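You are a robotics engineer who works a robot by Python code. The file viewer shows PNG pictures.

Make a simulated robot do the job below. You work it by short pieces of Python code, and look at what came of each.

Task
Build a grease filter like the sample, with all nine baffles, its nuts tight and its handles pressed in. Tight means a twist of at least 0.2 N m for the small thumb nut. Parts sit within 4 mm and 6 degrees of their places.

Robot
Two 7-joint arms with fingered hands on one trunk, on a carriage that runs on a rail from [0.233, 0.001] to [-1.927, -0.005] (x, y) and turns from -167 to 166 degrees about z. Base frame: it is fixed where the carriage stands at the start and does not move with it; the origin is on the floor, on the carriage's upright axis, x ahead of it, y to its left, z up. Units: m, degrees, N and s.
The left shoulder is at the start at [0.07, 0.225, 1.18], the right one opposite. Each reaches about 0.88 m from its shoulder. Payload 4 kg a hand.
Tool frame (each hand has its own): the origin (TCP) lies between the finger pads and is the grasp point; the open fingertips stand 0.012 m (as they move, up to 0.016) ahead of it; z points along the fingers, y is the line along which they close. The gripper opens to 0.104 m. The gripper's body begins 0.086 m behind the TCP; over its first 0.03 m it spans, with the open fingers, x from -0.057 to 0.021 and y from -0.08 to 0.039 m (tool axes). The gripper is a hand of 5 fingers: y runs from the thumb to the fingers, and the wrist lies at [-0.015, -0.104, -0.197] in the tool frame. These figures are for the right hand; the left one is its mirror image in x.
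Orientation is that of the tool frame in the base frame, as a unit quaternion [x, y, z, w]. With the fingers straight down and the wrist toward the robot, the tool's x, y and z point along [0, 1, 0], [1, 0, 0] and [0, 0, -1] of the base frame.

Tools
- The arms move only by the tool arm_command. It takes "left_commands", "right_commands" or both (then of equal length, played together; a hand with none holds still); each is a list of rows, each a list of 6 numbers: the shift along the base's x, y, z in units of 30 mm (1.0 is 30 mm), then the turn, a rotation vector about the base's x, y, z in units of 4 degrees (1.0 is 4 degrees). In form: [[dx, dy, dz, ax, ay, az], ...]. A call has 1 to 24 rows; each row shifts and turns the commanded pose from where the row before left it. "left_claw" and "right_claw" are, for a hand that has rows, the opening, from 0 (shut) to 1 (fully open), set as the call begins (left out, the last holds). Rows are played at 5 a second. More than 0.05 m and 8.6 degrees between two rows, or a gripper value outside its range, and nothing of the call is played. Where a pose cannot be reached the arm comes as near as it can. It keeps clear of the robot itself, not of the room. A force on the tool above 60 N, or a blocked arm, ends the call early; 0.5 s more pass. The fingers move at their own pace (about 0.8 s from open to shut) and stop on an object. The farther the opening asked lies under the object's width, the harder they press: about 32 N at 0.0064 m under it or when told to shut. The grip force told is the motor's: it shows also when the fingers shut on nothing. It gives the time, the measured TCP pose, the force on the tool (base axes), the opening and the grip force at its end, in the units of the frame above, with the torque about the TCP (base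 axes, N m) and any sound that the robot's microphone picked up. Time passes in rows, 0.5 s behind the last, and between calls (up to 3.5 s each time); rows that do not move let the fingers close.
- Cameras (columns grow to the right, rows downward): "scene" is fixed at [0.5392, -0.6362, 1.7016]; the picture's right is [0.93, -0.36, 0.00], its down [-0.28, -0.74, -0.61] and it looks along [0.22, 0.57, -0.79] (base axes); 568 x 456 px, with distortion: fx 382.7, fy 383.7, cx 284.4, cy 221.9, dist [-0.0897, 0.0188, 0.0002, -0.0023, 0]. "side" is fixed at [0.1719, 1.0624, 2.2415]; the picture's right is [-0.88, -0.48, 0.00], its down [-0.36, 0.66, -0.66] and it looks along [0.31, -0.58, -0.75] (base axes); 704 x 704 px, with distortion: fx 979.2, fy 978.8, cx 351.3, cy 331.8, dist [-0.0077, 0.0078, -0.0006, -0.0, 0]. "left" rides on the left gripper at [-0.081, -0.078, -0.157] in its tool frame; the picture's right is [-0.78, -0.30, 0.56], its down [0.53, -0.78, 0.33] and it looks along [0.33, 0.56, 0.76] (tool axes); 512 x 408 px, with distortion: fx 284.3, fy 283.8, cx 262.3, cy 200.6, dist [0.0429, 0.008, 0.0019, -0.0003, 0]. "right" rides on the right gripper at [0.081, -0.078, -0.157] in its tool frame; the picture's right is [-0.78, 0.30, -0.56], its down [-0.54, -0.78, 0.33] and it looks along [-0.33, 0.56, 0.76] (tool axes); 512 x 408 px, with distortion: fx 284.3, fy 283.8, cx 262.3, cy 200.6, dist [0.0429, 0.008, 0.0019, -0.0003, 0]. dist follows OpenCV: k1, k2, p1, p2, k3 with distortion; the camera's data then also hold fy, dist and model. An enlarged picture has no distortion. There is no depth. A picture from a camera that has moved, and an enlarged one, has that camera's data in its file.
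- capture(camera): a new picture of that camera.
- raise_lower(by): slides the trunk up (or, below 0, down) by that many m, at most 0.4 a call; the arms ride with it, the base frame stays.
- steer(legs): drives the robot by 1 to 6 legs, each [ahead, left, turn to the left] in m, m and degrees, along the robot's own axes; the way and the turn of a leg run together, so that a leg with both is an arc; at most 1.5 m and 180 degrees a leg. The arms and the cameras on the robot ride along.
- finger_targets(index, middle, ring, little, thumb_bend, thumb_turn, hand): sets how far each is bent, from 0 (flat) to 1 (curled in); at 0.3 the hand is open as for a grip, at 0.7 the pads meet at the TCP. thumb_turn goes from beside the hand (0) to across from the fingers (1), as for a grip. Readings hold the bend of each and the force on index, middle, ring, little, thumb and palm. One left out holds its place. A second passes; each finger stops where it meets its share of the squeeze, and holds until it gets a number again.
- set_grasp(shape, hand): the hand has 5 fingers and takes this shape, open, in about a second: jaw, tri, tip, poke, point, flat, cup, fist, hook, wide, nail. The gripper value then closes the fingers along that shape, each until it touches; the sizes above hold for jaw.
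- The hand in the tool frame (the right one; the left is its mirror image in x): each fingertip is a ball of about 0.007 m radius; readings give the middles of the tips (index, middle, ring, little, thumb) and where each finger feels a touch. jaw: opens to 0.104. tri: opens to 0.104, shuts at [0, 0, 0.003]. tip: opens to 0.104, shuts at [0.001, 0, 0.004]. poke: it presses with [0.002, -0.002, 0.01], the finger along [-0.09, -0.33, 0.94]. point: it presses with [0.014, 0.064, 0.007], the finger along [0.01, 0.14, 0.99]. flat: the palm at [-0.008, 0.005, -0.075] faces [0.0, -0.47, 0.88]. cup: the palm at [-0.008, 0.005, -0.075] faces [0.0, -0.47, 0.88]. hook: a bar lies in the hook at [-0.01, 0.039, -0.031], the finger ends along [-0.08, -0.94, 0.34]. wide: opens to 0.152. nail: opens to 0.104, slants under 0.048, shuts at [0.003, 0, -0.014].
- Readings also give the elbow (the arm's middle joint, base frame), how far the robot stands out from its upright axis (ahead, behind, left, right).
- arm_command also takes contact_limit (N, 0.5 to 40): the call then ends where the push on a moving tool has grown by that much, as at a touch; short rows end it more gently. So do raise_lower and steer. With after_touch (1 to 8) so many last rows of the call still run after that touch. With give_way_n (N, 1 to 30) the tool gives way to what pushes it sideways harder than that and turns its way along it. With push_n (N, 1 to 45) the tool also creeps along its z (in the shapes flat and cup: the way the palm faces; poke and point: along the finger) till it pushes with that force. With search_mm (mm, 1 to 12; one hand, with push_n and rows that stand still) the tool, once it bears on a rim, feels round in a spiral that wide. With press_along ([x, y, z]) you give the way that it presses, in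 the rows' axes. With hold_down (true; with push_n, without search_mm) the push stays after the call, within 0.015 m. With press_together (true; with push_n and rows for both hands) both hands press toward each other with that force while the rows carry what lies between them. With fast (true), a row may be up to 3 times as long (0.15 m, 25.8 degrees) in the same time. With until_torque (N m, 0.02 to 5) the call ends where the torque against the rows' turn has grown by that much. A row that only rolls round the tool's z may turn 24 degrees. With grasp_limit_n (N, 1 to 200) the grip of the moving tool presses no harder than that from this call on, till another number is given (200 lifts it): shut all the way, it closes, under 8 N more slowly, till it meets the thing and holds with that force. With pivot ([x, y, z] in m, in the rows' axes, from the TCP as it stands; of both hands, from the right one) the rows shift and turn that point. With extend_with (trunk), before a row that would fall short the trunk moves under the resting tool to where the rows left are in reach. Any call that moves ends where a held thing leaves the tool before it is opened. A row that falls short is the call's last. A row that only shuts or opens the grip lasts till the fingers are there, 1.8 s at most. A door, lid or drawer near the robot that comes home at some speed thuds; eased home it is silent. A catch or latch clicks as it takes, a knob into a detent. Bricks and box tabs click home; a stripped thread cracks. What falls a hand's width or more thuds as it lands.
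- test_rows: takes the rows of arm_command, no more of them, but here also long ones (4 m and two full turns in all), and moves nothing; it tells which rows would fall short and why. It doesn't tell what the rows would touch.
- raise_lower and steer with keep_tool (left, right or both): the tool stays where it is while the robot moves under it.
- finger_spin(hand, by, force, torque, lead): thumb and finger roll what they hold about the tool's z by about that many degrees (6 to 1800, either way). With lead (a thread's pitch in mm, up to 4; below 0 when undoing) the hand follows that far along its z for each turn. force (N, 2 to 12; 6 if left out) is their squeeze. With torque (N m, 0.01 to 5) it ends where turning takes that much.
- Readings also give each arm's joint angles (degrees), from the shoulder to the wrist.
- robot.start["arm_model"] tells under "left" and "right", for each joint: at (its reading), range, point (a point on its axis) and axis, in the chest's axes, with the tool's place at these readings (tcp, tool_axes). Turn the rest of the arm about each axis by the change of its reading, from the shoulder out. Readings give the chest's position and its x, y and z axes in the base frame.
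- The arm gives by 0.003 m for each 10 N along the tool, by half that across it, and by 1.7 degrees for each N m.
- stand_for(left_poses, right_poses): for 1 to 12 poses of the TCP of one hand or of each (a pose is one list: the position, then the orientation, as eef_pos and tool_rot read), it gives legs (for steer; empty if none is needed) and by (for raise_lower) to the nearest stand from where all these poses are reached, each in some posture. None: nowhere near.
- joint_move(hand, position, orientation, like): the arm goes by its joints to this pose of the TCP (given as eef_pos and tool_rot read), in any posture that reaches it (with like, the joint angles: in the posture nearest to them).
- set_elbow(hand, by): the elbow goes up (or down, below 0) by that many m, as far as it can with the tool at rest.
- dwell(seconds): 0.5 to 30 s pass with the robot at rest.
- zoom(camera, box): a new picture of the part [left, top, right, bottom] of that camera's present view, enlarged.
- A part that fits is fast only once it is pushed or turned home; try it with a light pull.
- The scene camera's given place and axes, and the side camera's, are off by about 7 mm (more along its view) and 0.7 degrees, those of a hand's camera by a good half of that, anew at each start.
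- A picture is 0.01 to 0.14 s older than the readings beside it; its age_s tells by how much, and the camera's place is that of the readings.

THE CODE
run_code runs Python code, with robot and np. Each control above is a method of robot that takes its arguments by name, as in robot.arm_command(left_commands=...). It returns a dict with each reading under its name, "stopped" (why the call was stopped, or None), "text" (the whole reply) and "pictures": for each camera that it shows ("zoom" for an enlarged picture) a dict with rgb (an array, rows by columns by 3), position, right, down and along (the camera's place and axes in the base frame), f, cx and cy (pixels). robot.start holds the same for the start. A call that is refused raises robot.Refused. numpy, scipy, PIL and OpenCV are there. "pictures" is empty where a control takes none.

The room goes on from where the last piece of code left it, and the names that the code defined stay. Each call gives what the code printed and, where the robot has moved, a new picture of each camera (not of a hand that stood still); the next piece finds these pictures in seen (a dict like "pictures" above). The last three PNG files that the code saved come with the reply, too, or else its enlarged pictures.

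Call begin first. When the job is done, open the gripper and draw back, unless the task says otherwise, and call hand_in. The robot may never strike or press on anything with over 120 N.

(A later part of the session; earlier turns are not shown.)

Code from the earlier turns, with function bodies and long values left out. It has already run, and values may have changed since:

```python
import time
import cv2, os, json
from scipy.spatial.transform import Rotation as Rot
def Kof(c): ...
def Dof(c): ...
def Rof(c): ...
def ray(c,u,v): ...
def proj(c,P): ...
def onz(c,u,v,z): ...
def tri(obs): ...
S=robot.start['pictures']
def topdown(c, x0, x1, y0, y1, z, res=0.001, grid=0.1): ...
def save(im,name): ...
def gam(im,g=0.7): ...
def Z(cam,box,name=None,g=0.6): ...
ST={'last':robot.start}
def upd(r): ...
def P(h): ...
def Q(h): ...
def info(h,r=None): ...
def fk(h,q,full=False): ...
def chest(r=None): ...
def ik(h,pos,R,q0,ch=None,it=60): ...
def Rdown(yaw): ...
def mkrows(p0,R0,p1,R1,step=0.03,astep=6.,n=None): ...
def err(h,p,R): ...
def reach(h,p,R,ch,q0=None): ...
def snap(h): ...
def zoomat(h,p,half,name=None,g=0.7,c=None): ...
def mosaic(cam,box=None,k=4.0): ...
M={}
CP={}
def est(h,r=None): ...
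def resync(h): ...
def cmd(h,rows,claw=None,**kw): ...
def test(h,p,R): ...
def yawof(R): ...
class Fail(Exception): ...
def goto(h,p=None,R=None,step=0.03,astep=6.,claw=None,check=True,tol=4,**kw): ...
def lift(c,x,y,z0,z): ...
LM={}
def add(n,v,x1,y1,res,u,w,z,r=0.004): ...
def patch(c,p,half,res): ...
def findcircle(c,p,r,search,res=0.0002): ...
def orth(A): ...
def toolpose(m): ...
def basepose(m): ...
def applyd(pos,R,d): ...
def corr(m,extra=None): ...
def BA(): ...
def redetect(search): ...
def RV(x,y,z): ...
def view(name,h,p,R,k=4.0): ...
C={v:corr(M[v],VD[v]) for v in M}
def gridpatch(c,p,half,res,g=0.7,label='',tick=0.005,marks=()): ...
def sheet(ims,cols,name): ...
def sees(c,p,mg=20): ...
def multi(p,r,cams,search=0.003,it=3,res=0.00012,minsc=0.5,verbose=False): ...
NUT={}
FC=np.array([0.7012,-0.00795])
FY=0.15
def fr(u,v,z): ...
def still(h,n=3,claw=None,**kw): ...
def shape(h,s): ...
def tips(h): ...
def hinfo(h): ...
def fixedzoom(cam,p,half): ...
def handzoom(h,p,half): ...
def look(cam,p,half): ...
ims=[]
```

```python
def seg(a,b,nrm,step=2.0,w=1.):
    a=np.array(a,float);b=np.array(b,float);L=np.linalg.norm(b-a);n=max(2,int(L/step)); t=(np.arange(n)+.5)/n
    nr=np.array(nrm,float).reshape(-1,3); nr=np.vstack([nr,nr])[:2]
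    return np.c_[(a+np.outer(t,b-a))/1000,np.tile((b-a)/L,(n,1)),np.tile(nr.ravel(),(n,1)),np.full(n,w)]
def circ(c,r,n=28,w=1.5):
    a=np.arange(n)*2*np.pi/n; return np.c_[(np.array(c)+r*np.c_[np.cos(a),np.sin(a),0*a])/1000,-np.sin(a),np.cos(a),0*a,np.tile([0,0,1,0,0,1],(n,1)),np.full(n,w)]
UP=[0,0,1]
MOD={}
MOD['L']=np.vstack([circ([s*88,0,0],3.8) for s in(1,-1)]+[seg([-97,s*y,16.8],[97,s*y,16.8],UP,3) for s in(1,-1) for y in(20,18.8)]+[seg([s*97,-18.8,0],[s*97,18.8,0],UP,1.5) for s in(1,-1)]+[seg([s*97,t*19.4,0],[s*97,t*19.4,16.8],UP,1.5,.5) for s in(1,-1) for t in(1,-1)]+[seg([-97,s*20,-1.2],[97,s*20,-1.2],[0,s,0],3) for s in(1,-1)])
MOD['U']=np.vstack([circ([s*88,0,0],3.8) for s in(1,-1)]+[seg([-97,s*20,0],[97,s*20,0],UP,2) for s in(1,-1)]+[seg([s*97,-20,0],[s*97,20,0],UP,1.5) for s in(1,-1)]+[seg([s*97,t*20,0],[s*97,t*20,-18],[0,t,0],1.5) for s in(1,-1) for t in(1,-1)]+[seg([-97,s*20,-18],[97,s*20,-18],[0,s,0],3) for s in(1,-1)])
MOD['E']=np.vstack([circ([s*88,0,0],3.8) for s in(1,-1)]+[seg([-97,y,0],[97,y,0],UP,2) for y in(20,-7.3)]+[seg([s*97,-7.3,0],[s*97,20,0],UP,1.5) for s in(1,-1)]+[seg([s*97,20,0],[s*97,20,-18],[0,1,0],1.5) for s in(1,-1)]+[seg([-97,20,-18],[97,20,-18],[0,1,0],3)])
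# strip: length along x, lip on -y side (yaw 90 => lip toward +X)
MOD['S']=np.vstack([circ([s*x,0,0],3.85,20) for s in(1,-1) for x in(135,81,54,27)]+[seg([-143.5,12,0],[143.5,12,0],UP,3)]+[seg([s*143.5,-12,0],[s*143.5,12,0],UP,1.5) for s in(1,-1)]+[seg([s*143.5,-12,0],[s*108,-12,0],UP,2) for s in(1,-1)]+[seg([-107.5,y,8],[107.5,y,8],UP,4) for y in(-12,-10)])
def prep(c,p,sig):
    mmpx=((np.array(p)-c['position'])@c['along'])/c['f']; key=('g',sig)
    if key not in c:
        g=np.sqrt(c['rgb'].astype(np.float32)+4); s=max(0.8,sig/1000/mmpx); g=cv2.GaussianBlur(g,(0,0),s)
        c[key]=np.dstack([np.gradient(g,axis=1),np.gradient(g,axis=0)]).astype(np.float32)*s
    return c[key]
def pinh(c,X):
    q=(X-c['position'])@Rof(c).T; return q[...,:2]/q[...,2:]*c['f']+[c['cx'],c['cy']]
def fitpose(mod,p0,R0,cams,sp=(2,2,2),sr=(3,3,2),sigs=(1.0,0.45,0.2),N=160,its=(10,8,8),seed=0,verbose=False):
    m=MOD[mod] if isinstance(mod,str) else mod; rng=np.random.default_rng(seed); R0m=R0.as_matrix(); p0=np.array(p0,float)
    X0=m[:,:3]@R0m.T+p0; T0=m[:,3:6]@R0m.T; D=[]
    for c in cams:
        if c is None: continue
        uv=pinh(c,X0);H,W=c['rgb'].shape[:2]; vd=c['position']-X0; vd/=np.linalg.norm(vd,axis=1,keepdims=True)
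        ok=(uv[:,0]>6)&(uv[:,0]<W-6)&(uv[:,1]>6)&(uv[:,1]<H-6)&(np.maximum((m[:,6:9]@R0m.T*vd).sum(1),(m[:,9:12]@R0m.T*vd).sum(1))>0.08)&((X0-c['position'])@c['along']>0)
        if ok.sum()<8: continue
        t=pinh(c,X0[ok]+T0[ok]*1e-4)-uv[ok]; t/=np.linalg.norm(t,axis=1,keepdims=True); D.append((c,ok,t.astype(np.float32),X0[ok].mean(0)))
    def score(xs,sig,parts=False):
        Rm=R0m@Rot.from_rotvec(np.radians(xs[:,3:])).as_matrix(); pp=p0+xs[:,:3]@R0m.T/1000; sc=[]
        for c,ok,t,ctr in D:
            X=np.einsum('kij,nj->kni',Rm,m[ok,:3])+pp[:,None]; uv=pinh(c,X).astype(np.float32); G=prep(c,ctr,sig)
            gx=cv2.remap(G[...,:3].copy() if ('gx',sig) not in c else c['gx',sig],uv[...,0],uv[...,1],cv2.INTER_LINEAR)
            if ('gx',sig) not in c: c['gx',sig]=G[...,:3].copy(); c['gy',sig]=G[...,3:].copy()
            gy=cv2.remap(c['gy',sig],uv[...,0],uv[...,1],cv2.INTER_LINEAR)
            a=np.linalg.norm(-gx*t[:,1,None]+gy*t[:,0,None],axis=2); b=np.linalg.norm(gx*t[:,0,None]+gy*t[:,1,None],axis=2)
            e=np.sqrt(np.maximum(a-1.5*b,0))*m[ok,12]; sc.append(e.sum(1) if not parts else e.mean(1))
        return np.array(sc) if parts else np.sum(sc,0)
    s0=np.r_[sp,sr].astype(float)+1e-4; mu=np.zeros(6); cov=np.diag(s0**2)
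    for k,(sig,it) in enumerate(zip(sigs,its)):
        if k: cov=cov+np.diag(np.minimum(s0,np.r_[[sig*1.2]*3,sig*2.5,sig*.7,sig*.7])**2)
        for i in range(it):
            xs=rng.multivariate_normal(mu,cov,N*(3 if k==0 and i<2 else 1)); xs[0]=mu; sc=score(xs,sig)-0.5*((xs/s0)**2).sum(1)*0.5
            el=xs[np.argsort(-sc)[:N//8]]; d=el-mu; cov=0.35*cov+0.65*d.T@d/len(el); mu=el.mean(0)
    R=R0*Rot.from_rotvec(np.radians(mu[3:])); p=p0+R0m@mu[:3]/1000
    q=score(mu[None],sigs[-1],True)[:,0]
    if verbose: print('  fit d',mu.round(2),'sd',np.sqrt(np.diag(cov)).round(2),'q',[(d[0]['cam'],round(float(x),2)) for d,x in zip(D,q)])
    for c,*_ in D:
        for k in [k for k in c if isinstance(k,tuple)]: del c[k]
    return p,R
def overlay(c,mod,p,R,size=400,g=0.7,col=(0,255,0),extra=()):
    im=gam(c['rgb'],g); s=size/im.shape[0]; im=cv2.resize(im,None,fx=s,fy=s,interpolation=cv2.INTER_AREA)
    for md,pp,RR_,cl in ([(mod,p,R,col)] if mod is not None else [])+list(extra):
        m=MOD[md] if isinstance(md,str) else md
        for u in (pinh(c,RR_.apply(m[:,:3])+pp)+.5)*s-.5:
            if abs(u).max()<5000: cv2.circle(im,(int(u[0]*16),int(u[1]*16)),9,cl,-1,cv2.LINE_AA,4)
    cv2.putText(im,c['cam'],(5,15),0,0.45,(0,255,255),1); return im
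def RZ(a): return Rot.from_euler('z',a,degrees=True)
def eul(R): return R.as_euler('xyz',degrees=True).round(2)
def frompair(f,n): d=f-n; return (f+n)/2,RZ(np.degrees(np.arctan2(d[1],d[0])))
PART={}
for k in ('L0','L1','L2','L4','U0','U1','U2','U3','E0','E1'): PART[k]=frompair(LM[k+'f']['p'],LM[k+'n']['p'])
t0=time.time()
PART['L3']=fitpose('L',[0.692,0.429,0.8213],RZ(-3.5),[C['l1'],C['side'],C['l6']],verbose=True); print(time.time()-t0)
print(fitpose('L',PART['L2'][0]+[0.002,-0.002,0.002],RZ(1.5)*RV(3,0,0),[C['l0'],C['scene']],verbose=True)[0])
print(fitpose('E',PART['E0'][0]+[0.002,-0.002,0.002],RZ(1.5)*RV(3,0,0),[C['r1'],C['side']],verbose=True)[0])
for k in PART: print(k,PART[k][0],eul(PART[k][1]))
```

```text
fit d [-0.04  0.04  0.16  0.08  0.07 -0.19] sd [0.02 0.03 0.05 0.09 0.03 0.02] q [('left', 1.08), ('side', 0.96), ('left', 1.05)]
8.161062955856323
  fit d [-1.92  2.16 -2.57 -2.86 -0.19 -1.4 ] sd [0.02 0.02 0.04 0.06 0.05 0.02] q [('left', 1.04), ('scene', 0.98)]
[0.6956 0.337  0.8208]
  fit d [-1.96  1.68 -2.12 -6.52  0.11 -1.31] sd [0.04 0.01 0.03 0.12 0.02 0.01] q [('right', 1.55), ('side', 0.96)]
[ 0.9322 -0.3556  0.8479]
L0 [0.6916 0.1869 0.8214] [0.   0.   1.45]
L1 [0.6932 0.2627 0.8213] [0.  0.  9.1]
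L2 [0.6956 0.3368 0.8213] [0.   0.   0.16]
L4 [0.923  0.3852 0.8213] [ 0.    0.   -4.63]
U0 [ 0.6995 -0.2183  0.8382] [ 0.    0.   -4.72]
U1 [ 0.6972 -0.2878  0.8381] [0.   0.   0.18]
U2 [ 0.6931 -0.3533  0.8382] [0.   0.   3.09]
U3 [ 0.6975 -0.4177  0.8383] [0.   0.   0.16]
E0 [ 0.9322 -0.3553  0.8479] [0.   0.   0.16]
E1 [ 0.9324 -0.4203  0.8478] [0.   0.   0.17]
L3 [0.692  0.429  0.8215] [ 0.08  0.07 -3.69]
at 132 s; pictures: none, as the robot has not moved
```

```python
def meas(h):
    c=robot.capture(camera=h)['pictures'][h]; c['cam']=h; c['read']=ST['last']; p,R=toolpose(c); return p,Rot.from_matrix(R)
def settle(h,p=None,R=None,n=2):
    p=CP[h][0].copy() if p is None else np.array(p,float); R=CP[h][1] if R is None else R
    for k in range(n):
        still(h,2); pm,Rm=meas(h); g=1.0 if np.linalg.norm(pm-CP[h][0])>0.0015 else 0.6
        CP[h]=[CP[h][0]+g*(pm-CP[h][0]),Rot.from_rotvec(0.8*(Rm*CP[h][1].inv()).as_rotvec())*CP[h][1]]
        cmd(h,mkrows(CP[h][0],CP[h][1],p,R))
    still(h,1); pm,Rm=meas(h); return (pm-p)*1000,np.degrees((Rm*R.inv()).as_rotvec())
def W(mm): return mm/104.
def pics(cams,p,half,name='a.png',size=400,cols=3,mods=()):
    cs=[look(c,p,half) for c in cams]; sheet([overlay(c,None,None,None,size,extra=mods) for c in cs if c is not None],cols,name); return cs
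goto('right',[0.72,-0.45,1.03],Rdown(-20))
shape('left','tri'); still('left',4,W(13))
pp,pR=PART['L0']; g=pp+pR.apply([0,0.0194,0]); Rg=pR*Rdown(-90)
goto('left',[g[0],g[1],0.95],Rg); goto('left',[g[0],g[1],0.862],Rg,step=0.02); print(settle('left')); info('left'); hinfo('left')
cs=pics(['left','scene','side'],[g[0],g[1],0.845],0.05)
```

```text
goto off by [ 2.3 -3.8 -0.6] [0.11 0.12 0.16]
(array([ 0.6002,  0.1566, -0.4884]), array([ 0.0743, -0.0841, -0.1881]))
left t 145.5 pos [0.6916 0.2065 0.8613] F [-0.5, -0.5, -0.4] T [0.0, -0.01, 0.0] w 0.0121 gf 0.0 J [94.4, 58.9, -116.8, 104.2, 122.4, -44.3, -64.4] stop None
tri w 0.0121 gf 0.0 bend [0.65, 0.65, 0.95, 0.96, 0.65, 1.0] ff [0.0, 0.1, 0.0, 0.1, 0.1, 0.0] tips [[-9.2, 12.6, 4.0], [8.5, 14.2, 4.1], [25.4, -6.4, -55.5], [35.8, -8.6, -62.3], [-0.2, -14.4, 2.5]]
at 146 s; pictures: scene, right, left, side, a.png
```

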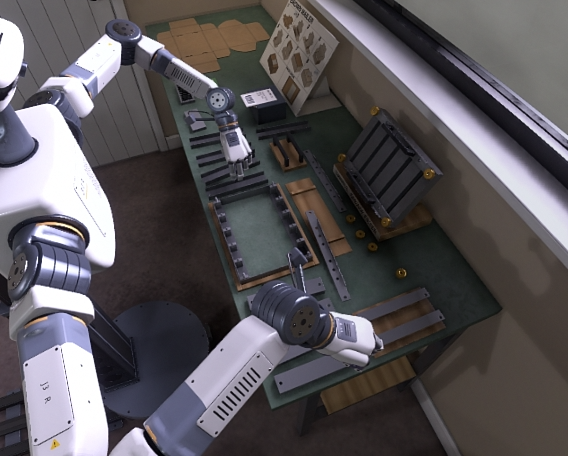

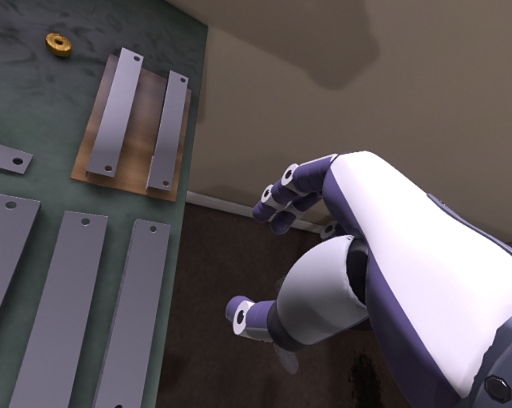

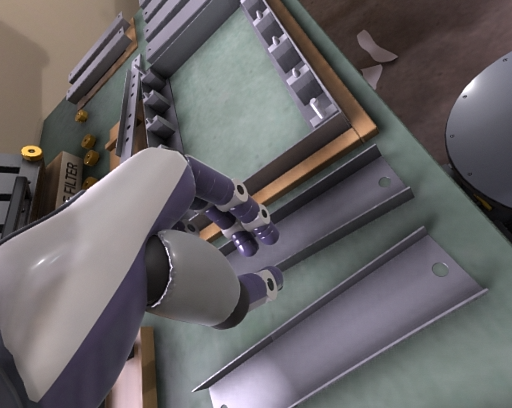

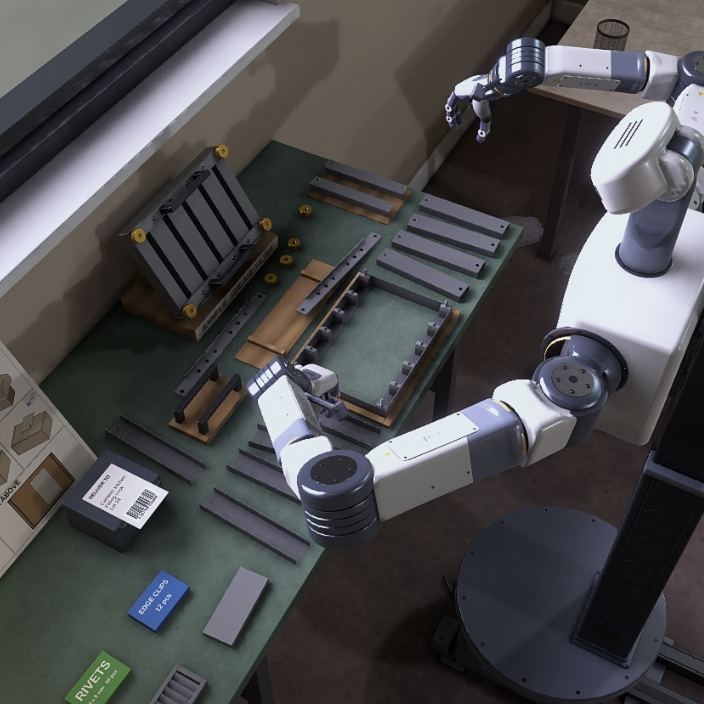

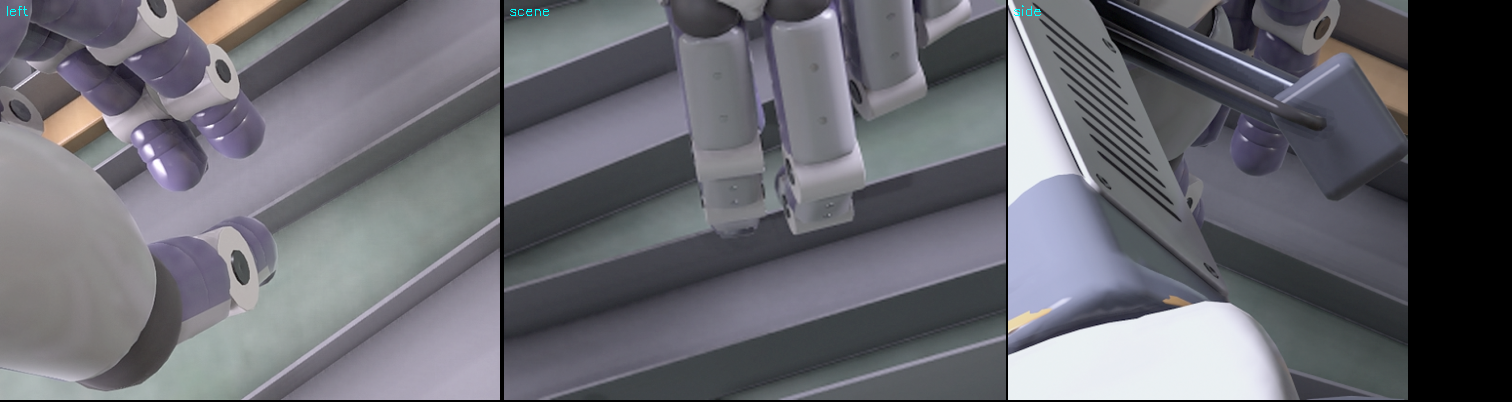

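```python
def rel(h,d,step=0.01,**kw): return goto(h,CP[h][0]+np.array(d,float),None,step=step,**kw)
def force(h,n=4):
    r=still(h,n); return np.array(r[h+'_wrist_force']),np.array(r[h+'_wrist_torque'])
print(force('left'))
r=goto('left',[g[0],g[1],0.8358],Rg,step=0.008,contact_limit=3); info('left')
r=still('left',6,0.0,grasp_limit_n=20); info('left'); hinfo('left'); print(r['text'])
rel('left',[0,0,0.03],0.008); print(force('left')); hinfo('left')
```

```text
(array([ 0. ,  0.7, -0.2]), array([-0.01,  0.  , -0.02]))
left t 147.9 pos [0.6921 0.2063 0.8348] F [0.4, -0.3, -0.1] T [-0.02, 0.03, 0.01] w 0.0121 gf 0.2 J [89.6, 57.5, -116.4, 101.8, 121.8, -41.7, -66.8] stop None
left t 149.8 pos [0.6921 0.2063 0.8347] F [-0.2, -0.8, -0.3] T [0.01, 0.0, -0.01] w 0.0 gf 20.3 J [89.6, 57.5, -116.4, 101.9, 121.8, -41.6, -66.9] stop None
tri w 0.0 gf 20.3 bend [0.7, 0.71, 1.0, 1.0, 0.7, 1.0] ff [8.9, 9.2, 0.0, 0.1, 18.1, 0.0] tips [[-8.4, 3.9, 3.3], [9.8, 6.3, 2.8], [25.6, -7.4, -63.5], [36.3, -7.4, -68.1], [0.8, -4.7, 3.4]]
time: 149.8
left_eef_pos: [0.6921, 0.2063, 0.8347]
left_tool_rot: [1.0, 0.011, 0.001, -0.001]
left_wrist_force: [-0.2, -0.8, -0.3]
left_mean force: [-0.24, -0.3, 0.25]
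left_wrist_torque: [0.01, 0.0, -0.01]
left_gripper_width: 0.0
left_finger_force: 20.3
left_shape: tri
left_bend: [0.7, 0.71, 1.0, 1.0, 0.7, 1.0]
left_finger forces: [8.9, 9.2, 0.0, 0.1, 18.1, 0.0]
left_fingertips: [[-0.0084, 0.0039, 0.0033], [0.0098, 0.0063, 0.0028], [0.0256, -0.0074, -0.0635], [0.0363, -0.0074, -0.0681], [0.0008, -0.0047, 0.0034]]
left_touch: [[-0.0074, 0.0, 0.0046], [0.0105, 0.0012, 0.0024], -, -, [0.001, 0.0008, 0.0031]]
left_joint angles: [89.6, 57.5, -116.4, 101.9, 121.8, -41.6, -66.9]
left_elbow: [0.4924, 0.499, 1.1749]
right_eef_pos: [0.7205, -0.4494, 1.0288]
right_tool_rot: [0.818, 0.575, 0.0, -0.003]
right_wrist_force: [0.1, 0.4, -0.9]
right_mean force: [0.09, -0.1, 0.2]
right_wrist_torque: [0.02, -0.02, 0.02]
right_gripper_width: 0.0523
right_finger_force: 0.2
right_shape: tri
right_bend: [0.5, 0.5, 0.95, 0.96, 0.5, 1.0]
right_finger forces: [0.0, 0.0, 0.1, 0.0, 0.0, 0.0]
right_fingertips: [[0.0091, 0.0326, 0.0032], [-0.0083, 0.0331, 0.0044], [-0.0252, -0.007, -0.055], [-0.0362, -0.0082, -0.0619], [-0.0001, -0.0347, 0.0031]]
right_joint angles: [125.3, 86.7, -119.1, 115.4, -113.7, 70.5, -128.0]
right_elbow: [0.3255, -0.5626, 1.2004]
left joints allow a turn about the tool's z of: [150.0, -20.0]
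trunk travel left (down, up): [-0.68, 0.26]
robot x, y, heading: [0.2182, -0.0027, -0.2]
stands out: [0.562, 2.369, 0.579, 0.63]
chest position: [0.2203, 0.0013, 1.1854]
chest axes: [[1.0, -0.0013, 0.0], [0.0013, 1.0, 0.0], [0.0, 0.0, 1.0]]
(array([-0.6,  0.5, -1.3]), array([-0.03,  0.02, -0.02]))
tri w 0.0 gf 19.9 bend [0.7, 0.7, 1.0, 1.0, 0.7, 1.0] ff [9.6, 8.6, 0.0, 0.0, 17.9, 0.1] tips [[-7.6, 5.3, 4.7], [9.8, 6.3, 2.8], [24.6, -3.8, -66.4], [36.8, -6.2, -71.0], [0.8, -4.7, 3.4]]
at 152 s; pictures: scene, left, side
```

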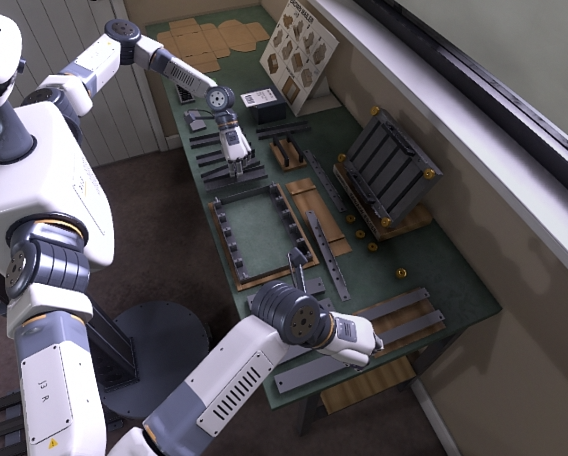

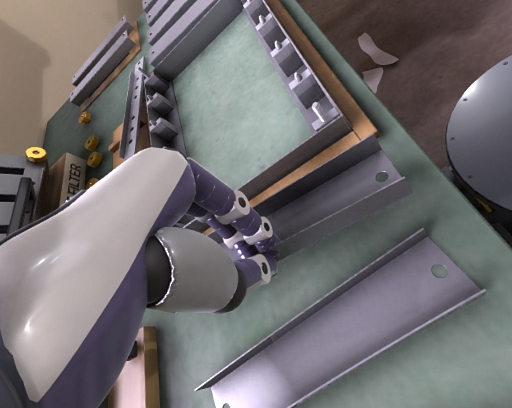

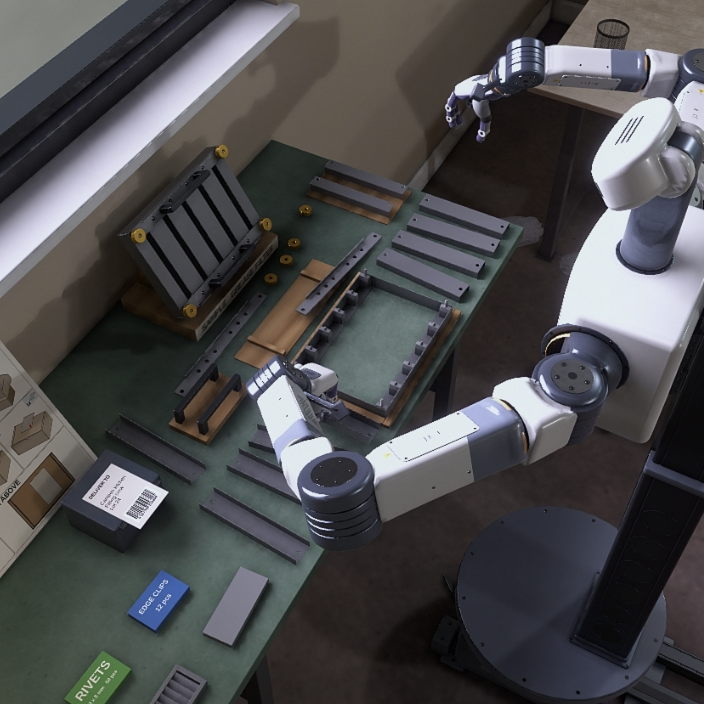

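```python
HELD={}
def sethold(h,mod,p,R,tp=None,tR=None):
    if tp is None: tp,tR=meas(h)
    HELD[h]=(mod,tR.inv().apply(p-tp),tR.inv()*R)
def held(h,tp=None,tR=None):
    if tp is None: tp,tR=meas(h)
    mod,o,Ro=HELD[h]; return tp+tR.apply(o),tR*Ro
def endviews(cams,p,R,L=0.075,half=0.036):
    cs=[]
    for cam in cams:
        for s in(-1,1):
            c=look(cam,p+R.apply([s*L,0,0]),half)
            if c is not None: cs.append(c)
    return cs
def track(h,cams,sp=(2,2,3),sr=(5,3,3),show=True,size=300,extra=(),cs=None):
    tp,tR=meas(h); p,R=held(h,tp,tR); mod=HELD[h][0]
    cs=cs or endviews(cams,p,R,0.115 if mod=='S' else 0.075)
    p2,R2=fitpose(mod,p,R,cs,sp,sr,verbose=True); sethold(h,mod,p2,R2,tp,tR)
    print('  part at',p2,eul(R2))
    if show: sheet([overlay(c,mod,p2,R2,size,extra=extra) for c in cs],4 if len(cs)>6 else 3 if len(cs)>4 else 2,'a.png')
    return p2,R2,cs
sethold('left','L',pp,pR,np.array([0.6921,0.2063,0.8348]),Rg)
p,R,cs=track('left',['left','scene','side'],size=360)
```

```text
fit d [ 0.8   1.61 -3.17  9.01 -0.99 -3.08] sd [0.03 0.06 0.06 0.07 0.04 0.04] q [('left', 0.66), ('left', 0.06), ('scene', 0.74), ('scene', 0.84), ('side', 0.5), ('side', 0.13)]
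  part at [0.6911 0.1893 0.8488] [ 8.74 -0.7  -1.95]
at 152 s; pictures: a.png
```

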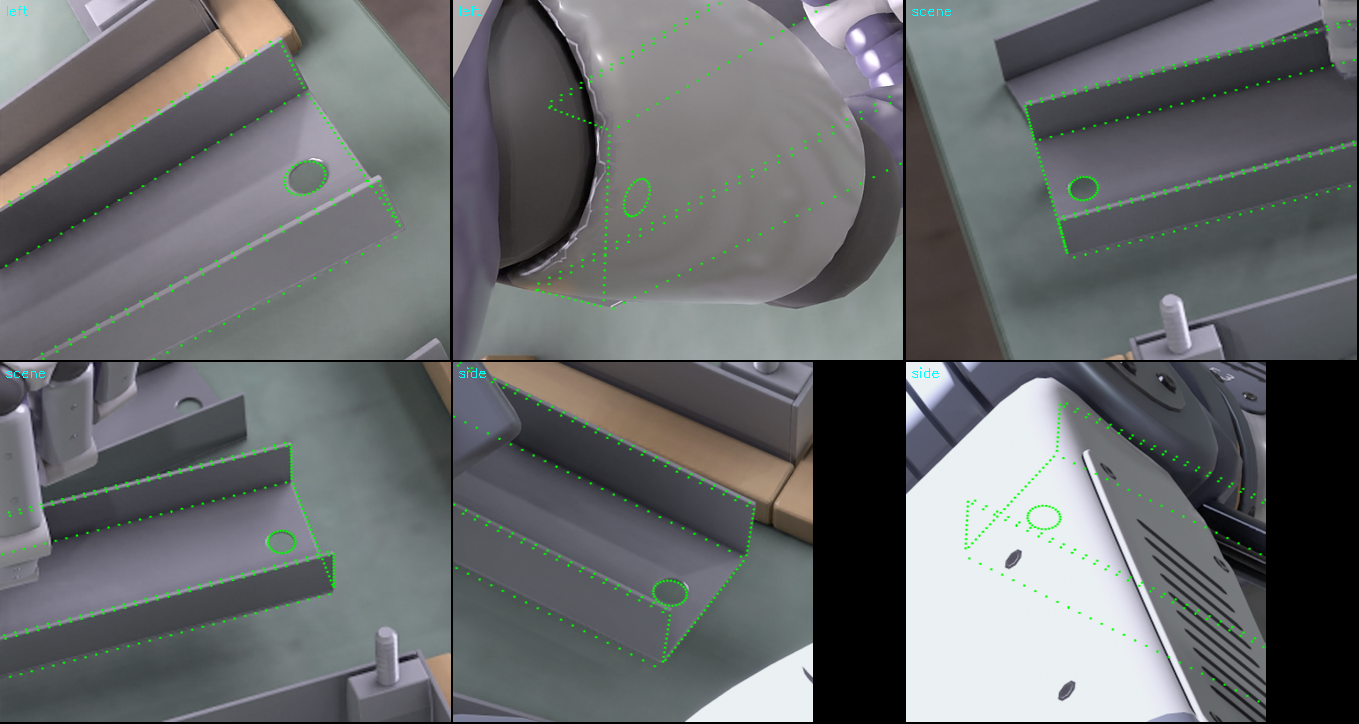

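```python
p,R,cs=track('left',None,cs=cs,sp=(1,1,1.5),sr=(2,1,1),show=False)
upd(robot.dwell(seconds=5))
p,R,cs=track('left',['left','scene','side'],sp=(1,1,1.5),sr=(2,1,1),size=360)
```

```text
fit d [ 0.   -0.04  0.05 -0.03 -0.05 -0.03] sd [0.03 0.05 0.05 0.07 0.04 0.02] q [('left', 0.69), ('left', 0.08), ('scene', 0.74), ('scene', 0.84), ('side', 0.5), ('side', 0.14)]
  part at [0.6911 0.1893 0.8489] [ 8.71 -0.74 -1.99]
  fit d [ 0.04  0.06 -0.06  0.1   0.04 -0.02] sd [0.03 0.1  0.12 0.09 0.08 0.05] q [('left', 0.65), ('left', 0.06), ('scene', 0.75), ('scene', 0.85), ('side', 0.52), ('side', 0.13)]
  part at [0.6911 0.1893 0.8488] [ 8.81 -0.7  -2.01]
at 157 s; pictures: scene, side, a.png
```

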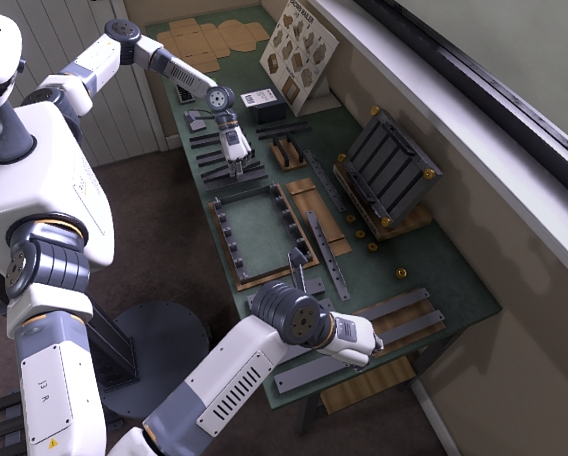

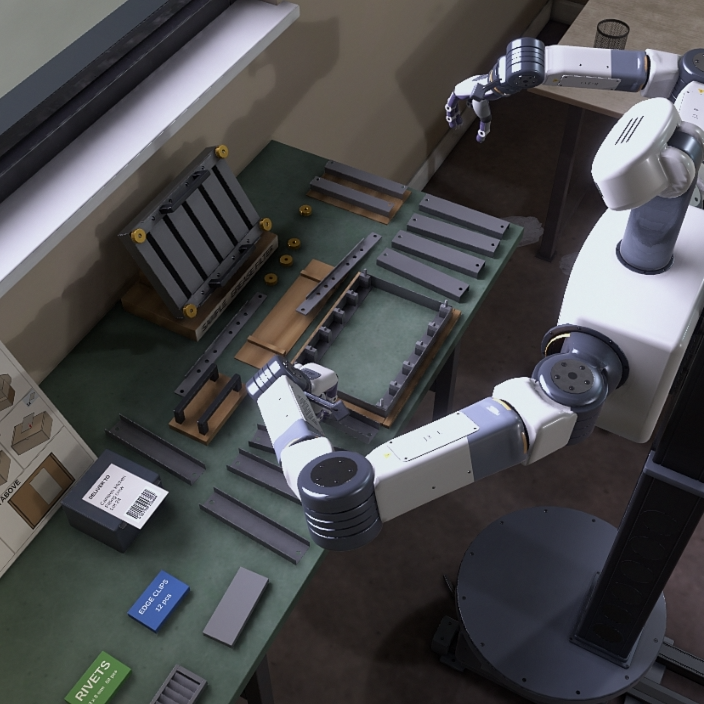

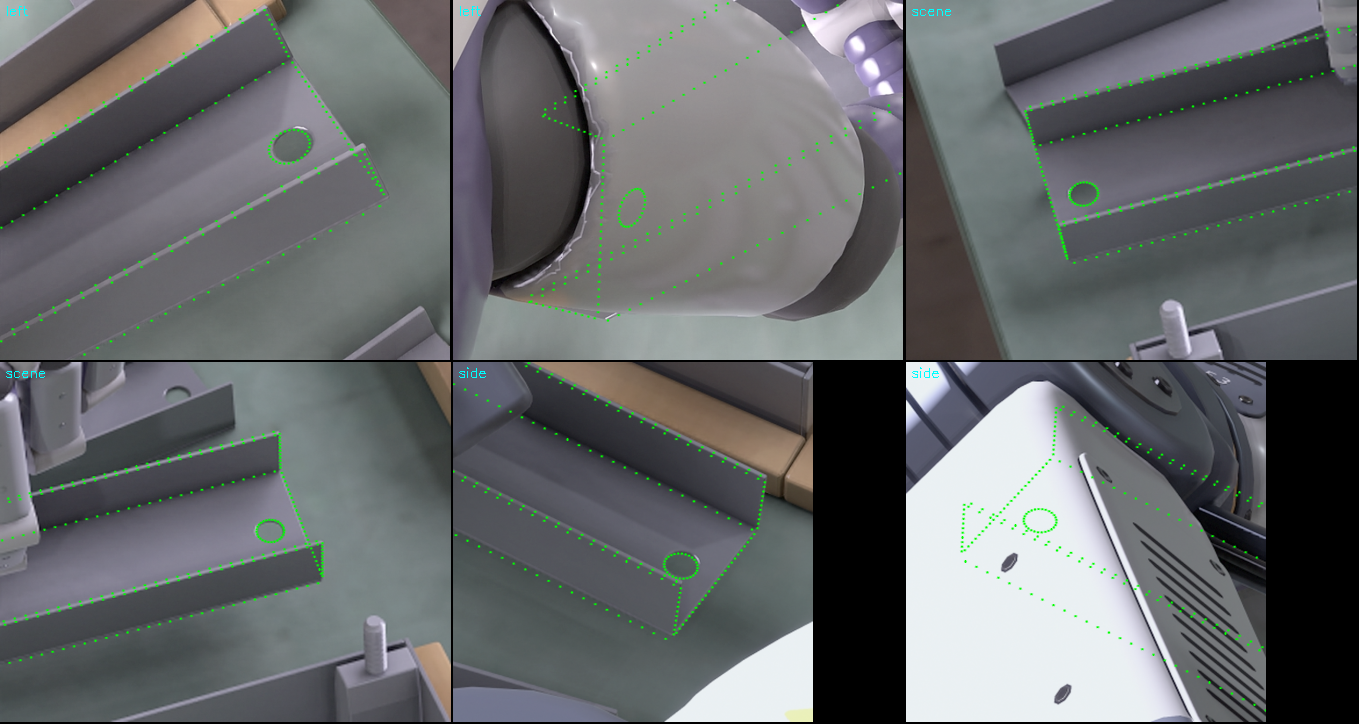

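```python
MOD['L']=np.vstack([circ([s*88,0,0],3.8,32,3) for s in(1,-1)]+[seg([-97,s*y,16.8],[97,s*y,16.8],UP,4,.7) for s in(1,-1) for y in(20,18.8)]+[seg([s*97,-18.8,0],[s*97,18.8,0],UP,1.5) for s in(1,-1)]+[seg([s*97,t*19.4,0],[s*97,t*19.4,16.8],UP,1.5,.7) for s in(1,-1) for t in(1,-1)]+[seg([-97,s*20,-1.2],[97,s*20,-1.2],[0,s,0],4) for s in(1,-1)]+[seg([-97,s*18.8,0],[97,s*18.8,0],[0,-s,0],4) for s in(1,-1)])
for k in 'UES': MOD[k][MOD[k][:,12]==1.5,12]=3
def fitpose(mod,p0,R0,cams,sp=(2,2,2),sr=(3,3,2),N=96,starts=4,verbose=False,full=False):
    m=MOD[mod] if isinstance(mod,str) else mod; R0m=R0.as_matrix(); p0=np.array(p0,float)
    X0=m[:,:3]@R0m.T+p0; T0=m[:,3:6]@R0m.T; D=[]
    for c in cams:
        if c is None: continue
        uv=pinh(c,X0);H,W_=c['rgb'].shape[:2]; vd=c['position']-X0; vd/=np.linalg.norm(vd,axis=1,keepdims=True)
        ok=(uv[:,0]>6)&(uv[:,0]<W_-6)&(uv[:,1]>6)&(uv[:,1]<H-6)&(np.maximum((m[:,6:9]@R0m.T*vd).sum(1),(m[:,9:12]@R0m.T*vd).sum(1))>0.08)&((X0-c['position'])@c['along']>0)
        if ok.sum()<8: continue
        t=pinh(c,X0[ok]+T0[ok]*1e-4)-uv[ok]; t/=np.linalg.norm(t,axis=1,keepdims=True); D.append((c,ok,t.astype(np.float32),X0[ok].mean(0),{}))
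    def score(xs,sig,parts=False):
        Rm=R0m@Rot.from_rotvec(np.radians(xs[:,3:])).as_matrix(); pp=p0+xs[:,:3]@R0m.T/1000; sc=[]
        for c,ok,t,ctr,ca in D:
            if sig not in ca:
                g=np.sqrt(c['rgb'].astype(np.float32).mean(2)+4); s=max(0.8,sig/1000/(((ctr-c['position'])@c['along'])/c['f'])); g=cv2.GaussianBlur(g,(0,0),s)
                ca[sig]=np.dstack([np.gradient(g,axis=1),np.gradient(g,axis=0)]).astype(np.float32)*s*1.7
            Rc=Rof(c); q=(m[ok,:3]@(Rc@Rm).transpose(0,2,1)+((pp-c['position'])@Rc.T)[:,None]).astype(np.float32)
            G=cv2.remap(ca[sig],q[...,0]/q[...,2]*np.float32(c['f'])+np.float32(c['cx']),q[...,1]/q[...,2]*np.float32(c['f'])+np.float32(c['cy']),cv2.INTER_LINEAR)
            e=np.sqrt(np.maximum(np.abs(G[...,1]*t[:,0]-G[...,0]*t[:,1])-1.5*np.abs(G[...,0]*t[:,0]+G[...,1]*t[:,1]),0))@m[ok,12]
            sc.append(e/m[ok,12].sum() if parts else e)
        return np.array(sc) if parts else np.sum(sc,0)
    s0=np.r_[sp,sr].astype(float)+1e-4; res=[]
    for seed in range(starts):
        rng=np.random.default_rng(seed); mu=np.zeros(6); cov=np.diag(s0**2)
        sch=[[(1.0,10),(.45,8),(.2,10)],[(.6,14),(.3,8),(.2,8)],[(1.5,8),(.7,8),(.35,8),(.2,8)]][seed%3]
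        if seed==starts-1 and seed>0: mu=max(res,key=lambda a:a[0])[1].copy(); cov=np.diag(np.minimum(s0,[.6,.8,.8,2,.5,.5])**2); sch=[(.35,12),(.2,8)]
        for k,(sig,it) in enumerate(sch):
            if k: cov=cov+np.diag(np.minimum(s0,np.r_[[sig*1.2]*3,sig*3,sig*.7,sig*.7])**2)
            for i in range(it):
                xs=rng.multivariate_normal(mu,cov,N*(4 if k==0 and i<2 else 1)); xs[0]=mu; sc=score(xs,sig)-0.25*((xs/s0)**2).sum(1)
                el=xs[np.argsort(-sc)[:N//8]]; d=el-mu; cov=0.4*cov+0.6*d.T@d/len(el); mu=el.mean(0)
        res.append((score(mu[None],.2)[0]+0.5*score(mu[None],.45)[0],mu))
    sc,mu=max(res,key=lambda a:a[0])
    R=R0*Rot.from_rotvec(np.radians(mu[3:])); p=p0+R0m@mu[:3]/1000
    q=score(mu[None],.2,True)[:,0]
    if verbose: print('  fit d',mu.round(2),'sc',[int(a[0]) for a in res],'q',[(d[0]['cam'][:2],round(float(x),2)) for d,x in zip(D,q)])
    return (p,R,q) if full else (p,R)
t0=time.time()
p,R,cs=track('left',None,cs=cs,sp=(1,1,1.5),sr=(3,1,1),size=360); print(time.time()-t0)
```

```text
fit d [ 0.03 -0.24  0.27 -0.05 -0.01  0.01] sc [959, 960, 938, 961] q [('le', 0.39), ('le', 0.08), ('sc', 0.71), ('sc', 0.75), ('si', 0.66), ('si', 0.11)]
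  part at [0.6912 0.189  0.8491] [ 8.76 -0.72 -1.99]
6.3509438037872314
at 157 s; pictures: a.png
```

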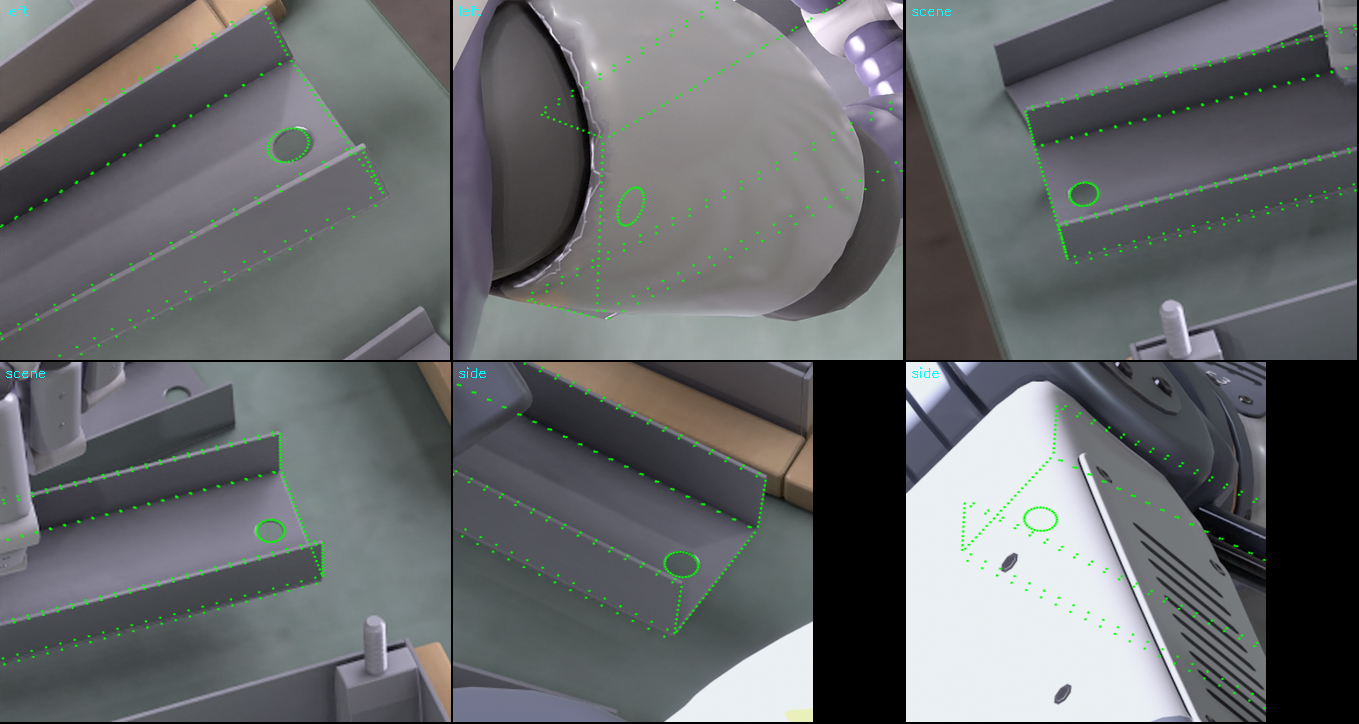

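```python
def toolfor(h,p,R):
    mod,o,Ro=HELD[h]; tR=R*Ro.inv(); return np.array(p)-tR.apply(o),tR
def movepart(h,p,R,**kw): return goto(h,*toolfor(h,p,R),**kw)
def nudge(h,pn,Rn,pt,Rt,**kw):
    dR=Rt*Rn.inv(); tp,tR=CP[h]; return goto(h,np.array(pt)+dR.apply(tp-pn),dR*tR,**kw)
RF=RZ(FY)
rel('left',[0,0,0.05],0.015)
tg=fr(0,-0.108,0.90); movepart('left',tg,RF,step=0.02,astep=3)
tg=fr(0,-0.108,0.8605); movepart('left',tg,RF,step=0.01); still('left',2)
p,R,cs=track('left',['left','scene','side'],sp=(1.5,1.5,1.5),sr=(3,1,1),size=360); print((p-tg)*1000); info('left')
```

```text
fit d [-0.14  0.91 -0.59  1.76  0.09 -0.14] sc [1346, 1345, 1345, 1345] q [('le', 0.64), ('le', 0.09), ('sc', 0.95), ('sc', 1.04), ('si', 0.95), ('si', 0.12)]
  part at [ 0.7014 -0.1155  0.8584] [ 1.48 -0.16 -0.1 ]
[-0.079   0.4781 -2.1343]
left t 163.9 pos [ 0.7008 -0.0959  0.8716] F [0.7, -0.1, -1.4] T [0.03, -0.01, -0.02] w 0.0 gf 20.1 J [92.7, 18.7, -115.5, 94.9, 115.3, -21.5, -30.4] stop None
at 164 s; pictures: scene, left, side, a.png
```

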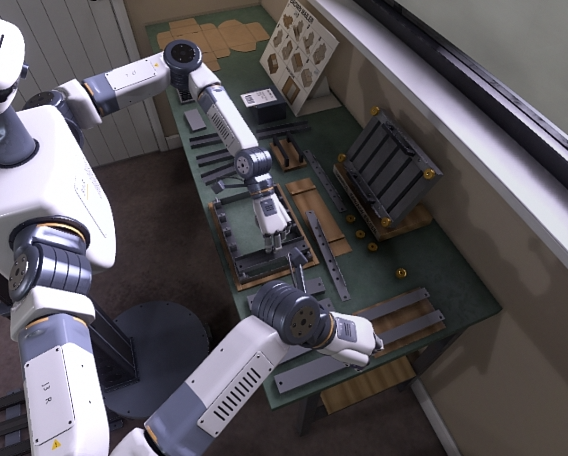

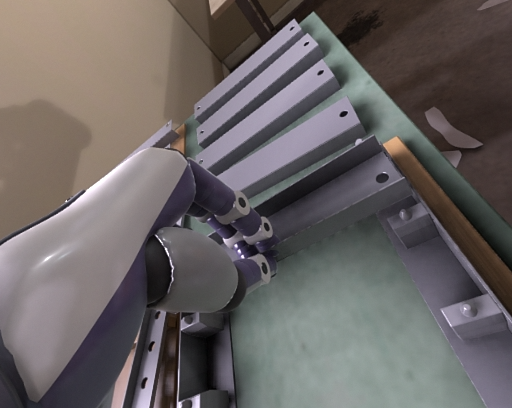

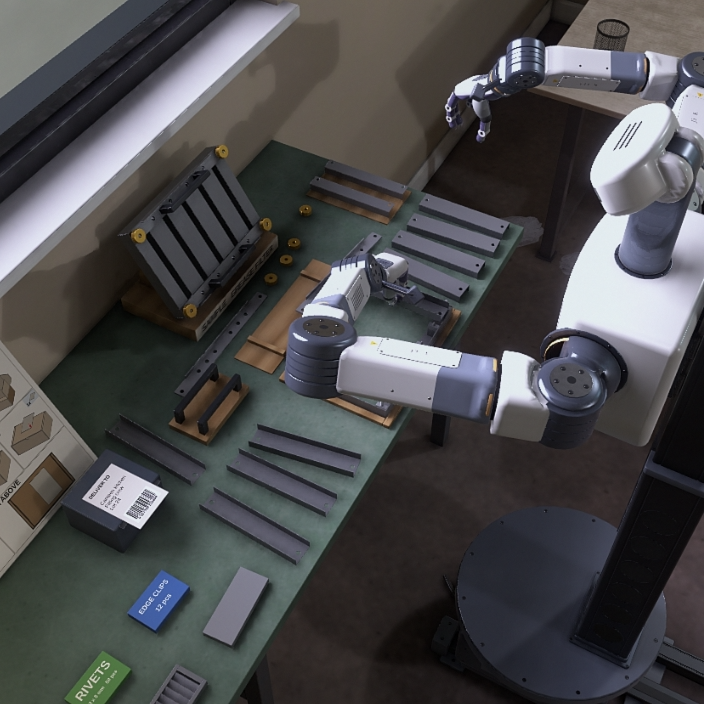

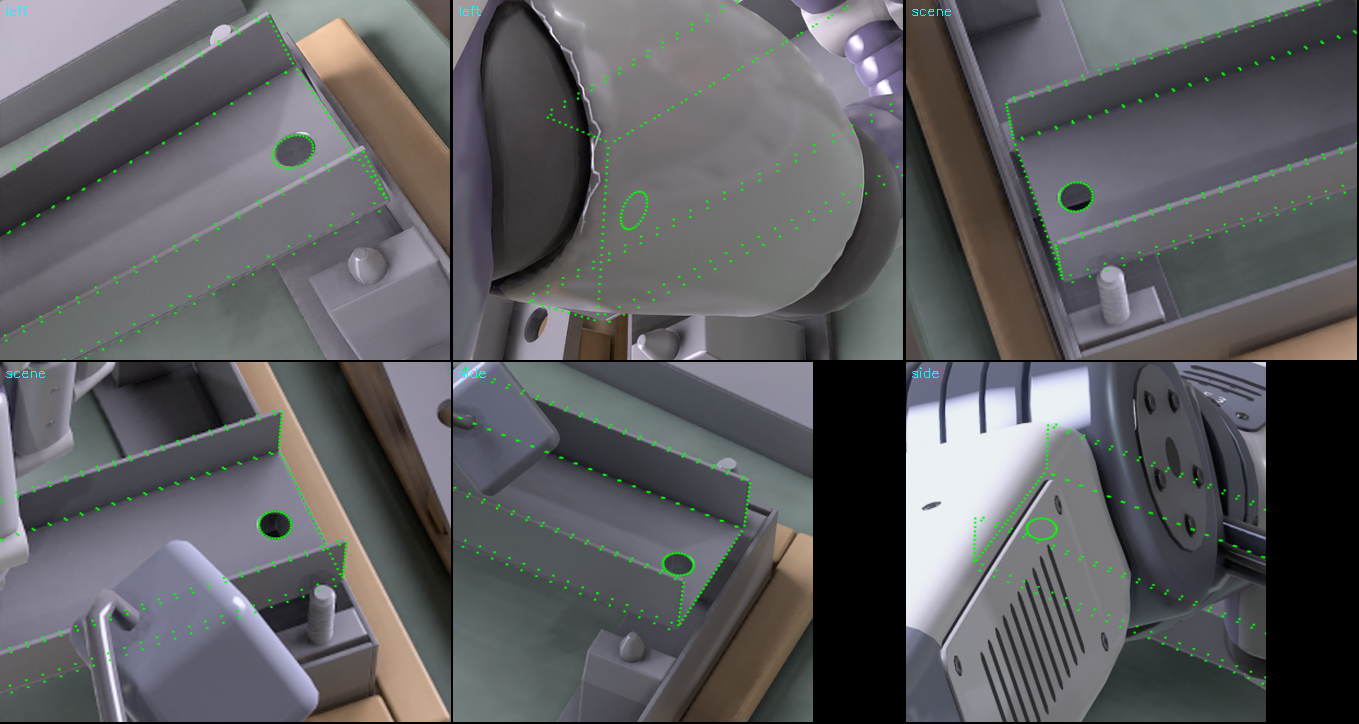

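```python
nudge('left',p,R,fr(0,-0.108,0.856),RF); 
r=rel('left',[0,0,-0.016],0.004,contact_limit=2.5); info('left')
p,R,cs=track('left',['left','scene','side'],sp=(1.5,1.5,1.5),sr=(3,1,1),size=300); print((p-fr(0,-0.108,0.8225))*1000)
```

```text
left t 166.2 pos [ 0.6994 -0.0977  0.8524] F [0.7, -0.9, -1.7] T [0.02, -0.03, -0.01] w 0.0 gf 20.4 J [90.1, 19.0, -115.3, 93.8, 116.9, -20.0, -34.2] stop None
  fit d [ 0.47  0.34 -0.5  -0.04  0.06 -0.02] sc [1180, 1181, 1180, 1180] q [('le', 0.34), ('le', 0.06), ('sc', 0.92), ('sc', 0.9), ('si', 1.0), ('si', 0.1)]
  part at [ 0.7016 -0.1159  0.8397] [-0.    0.12 -0.06]
[ 0.1316  0.0603 17.1626]
at 166 s; pictures: scene, left, side, a.png
```

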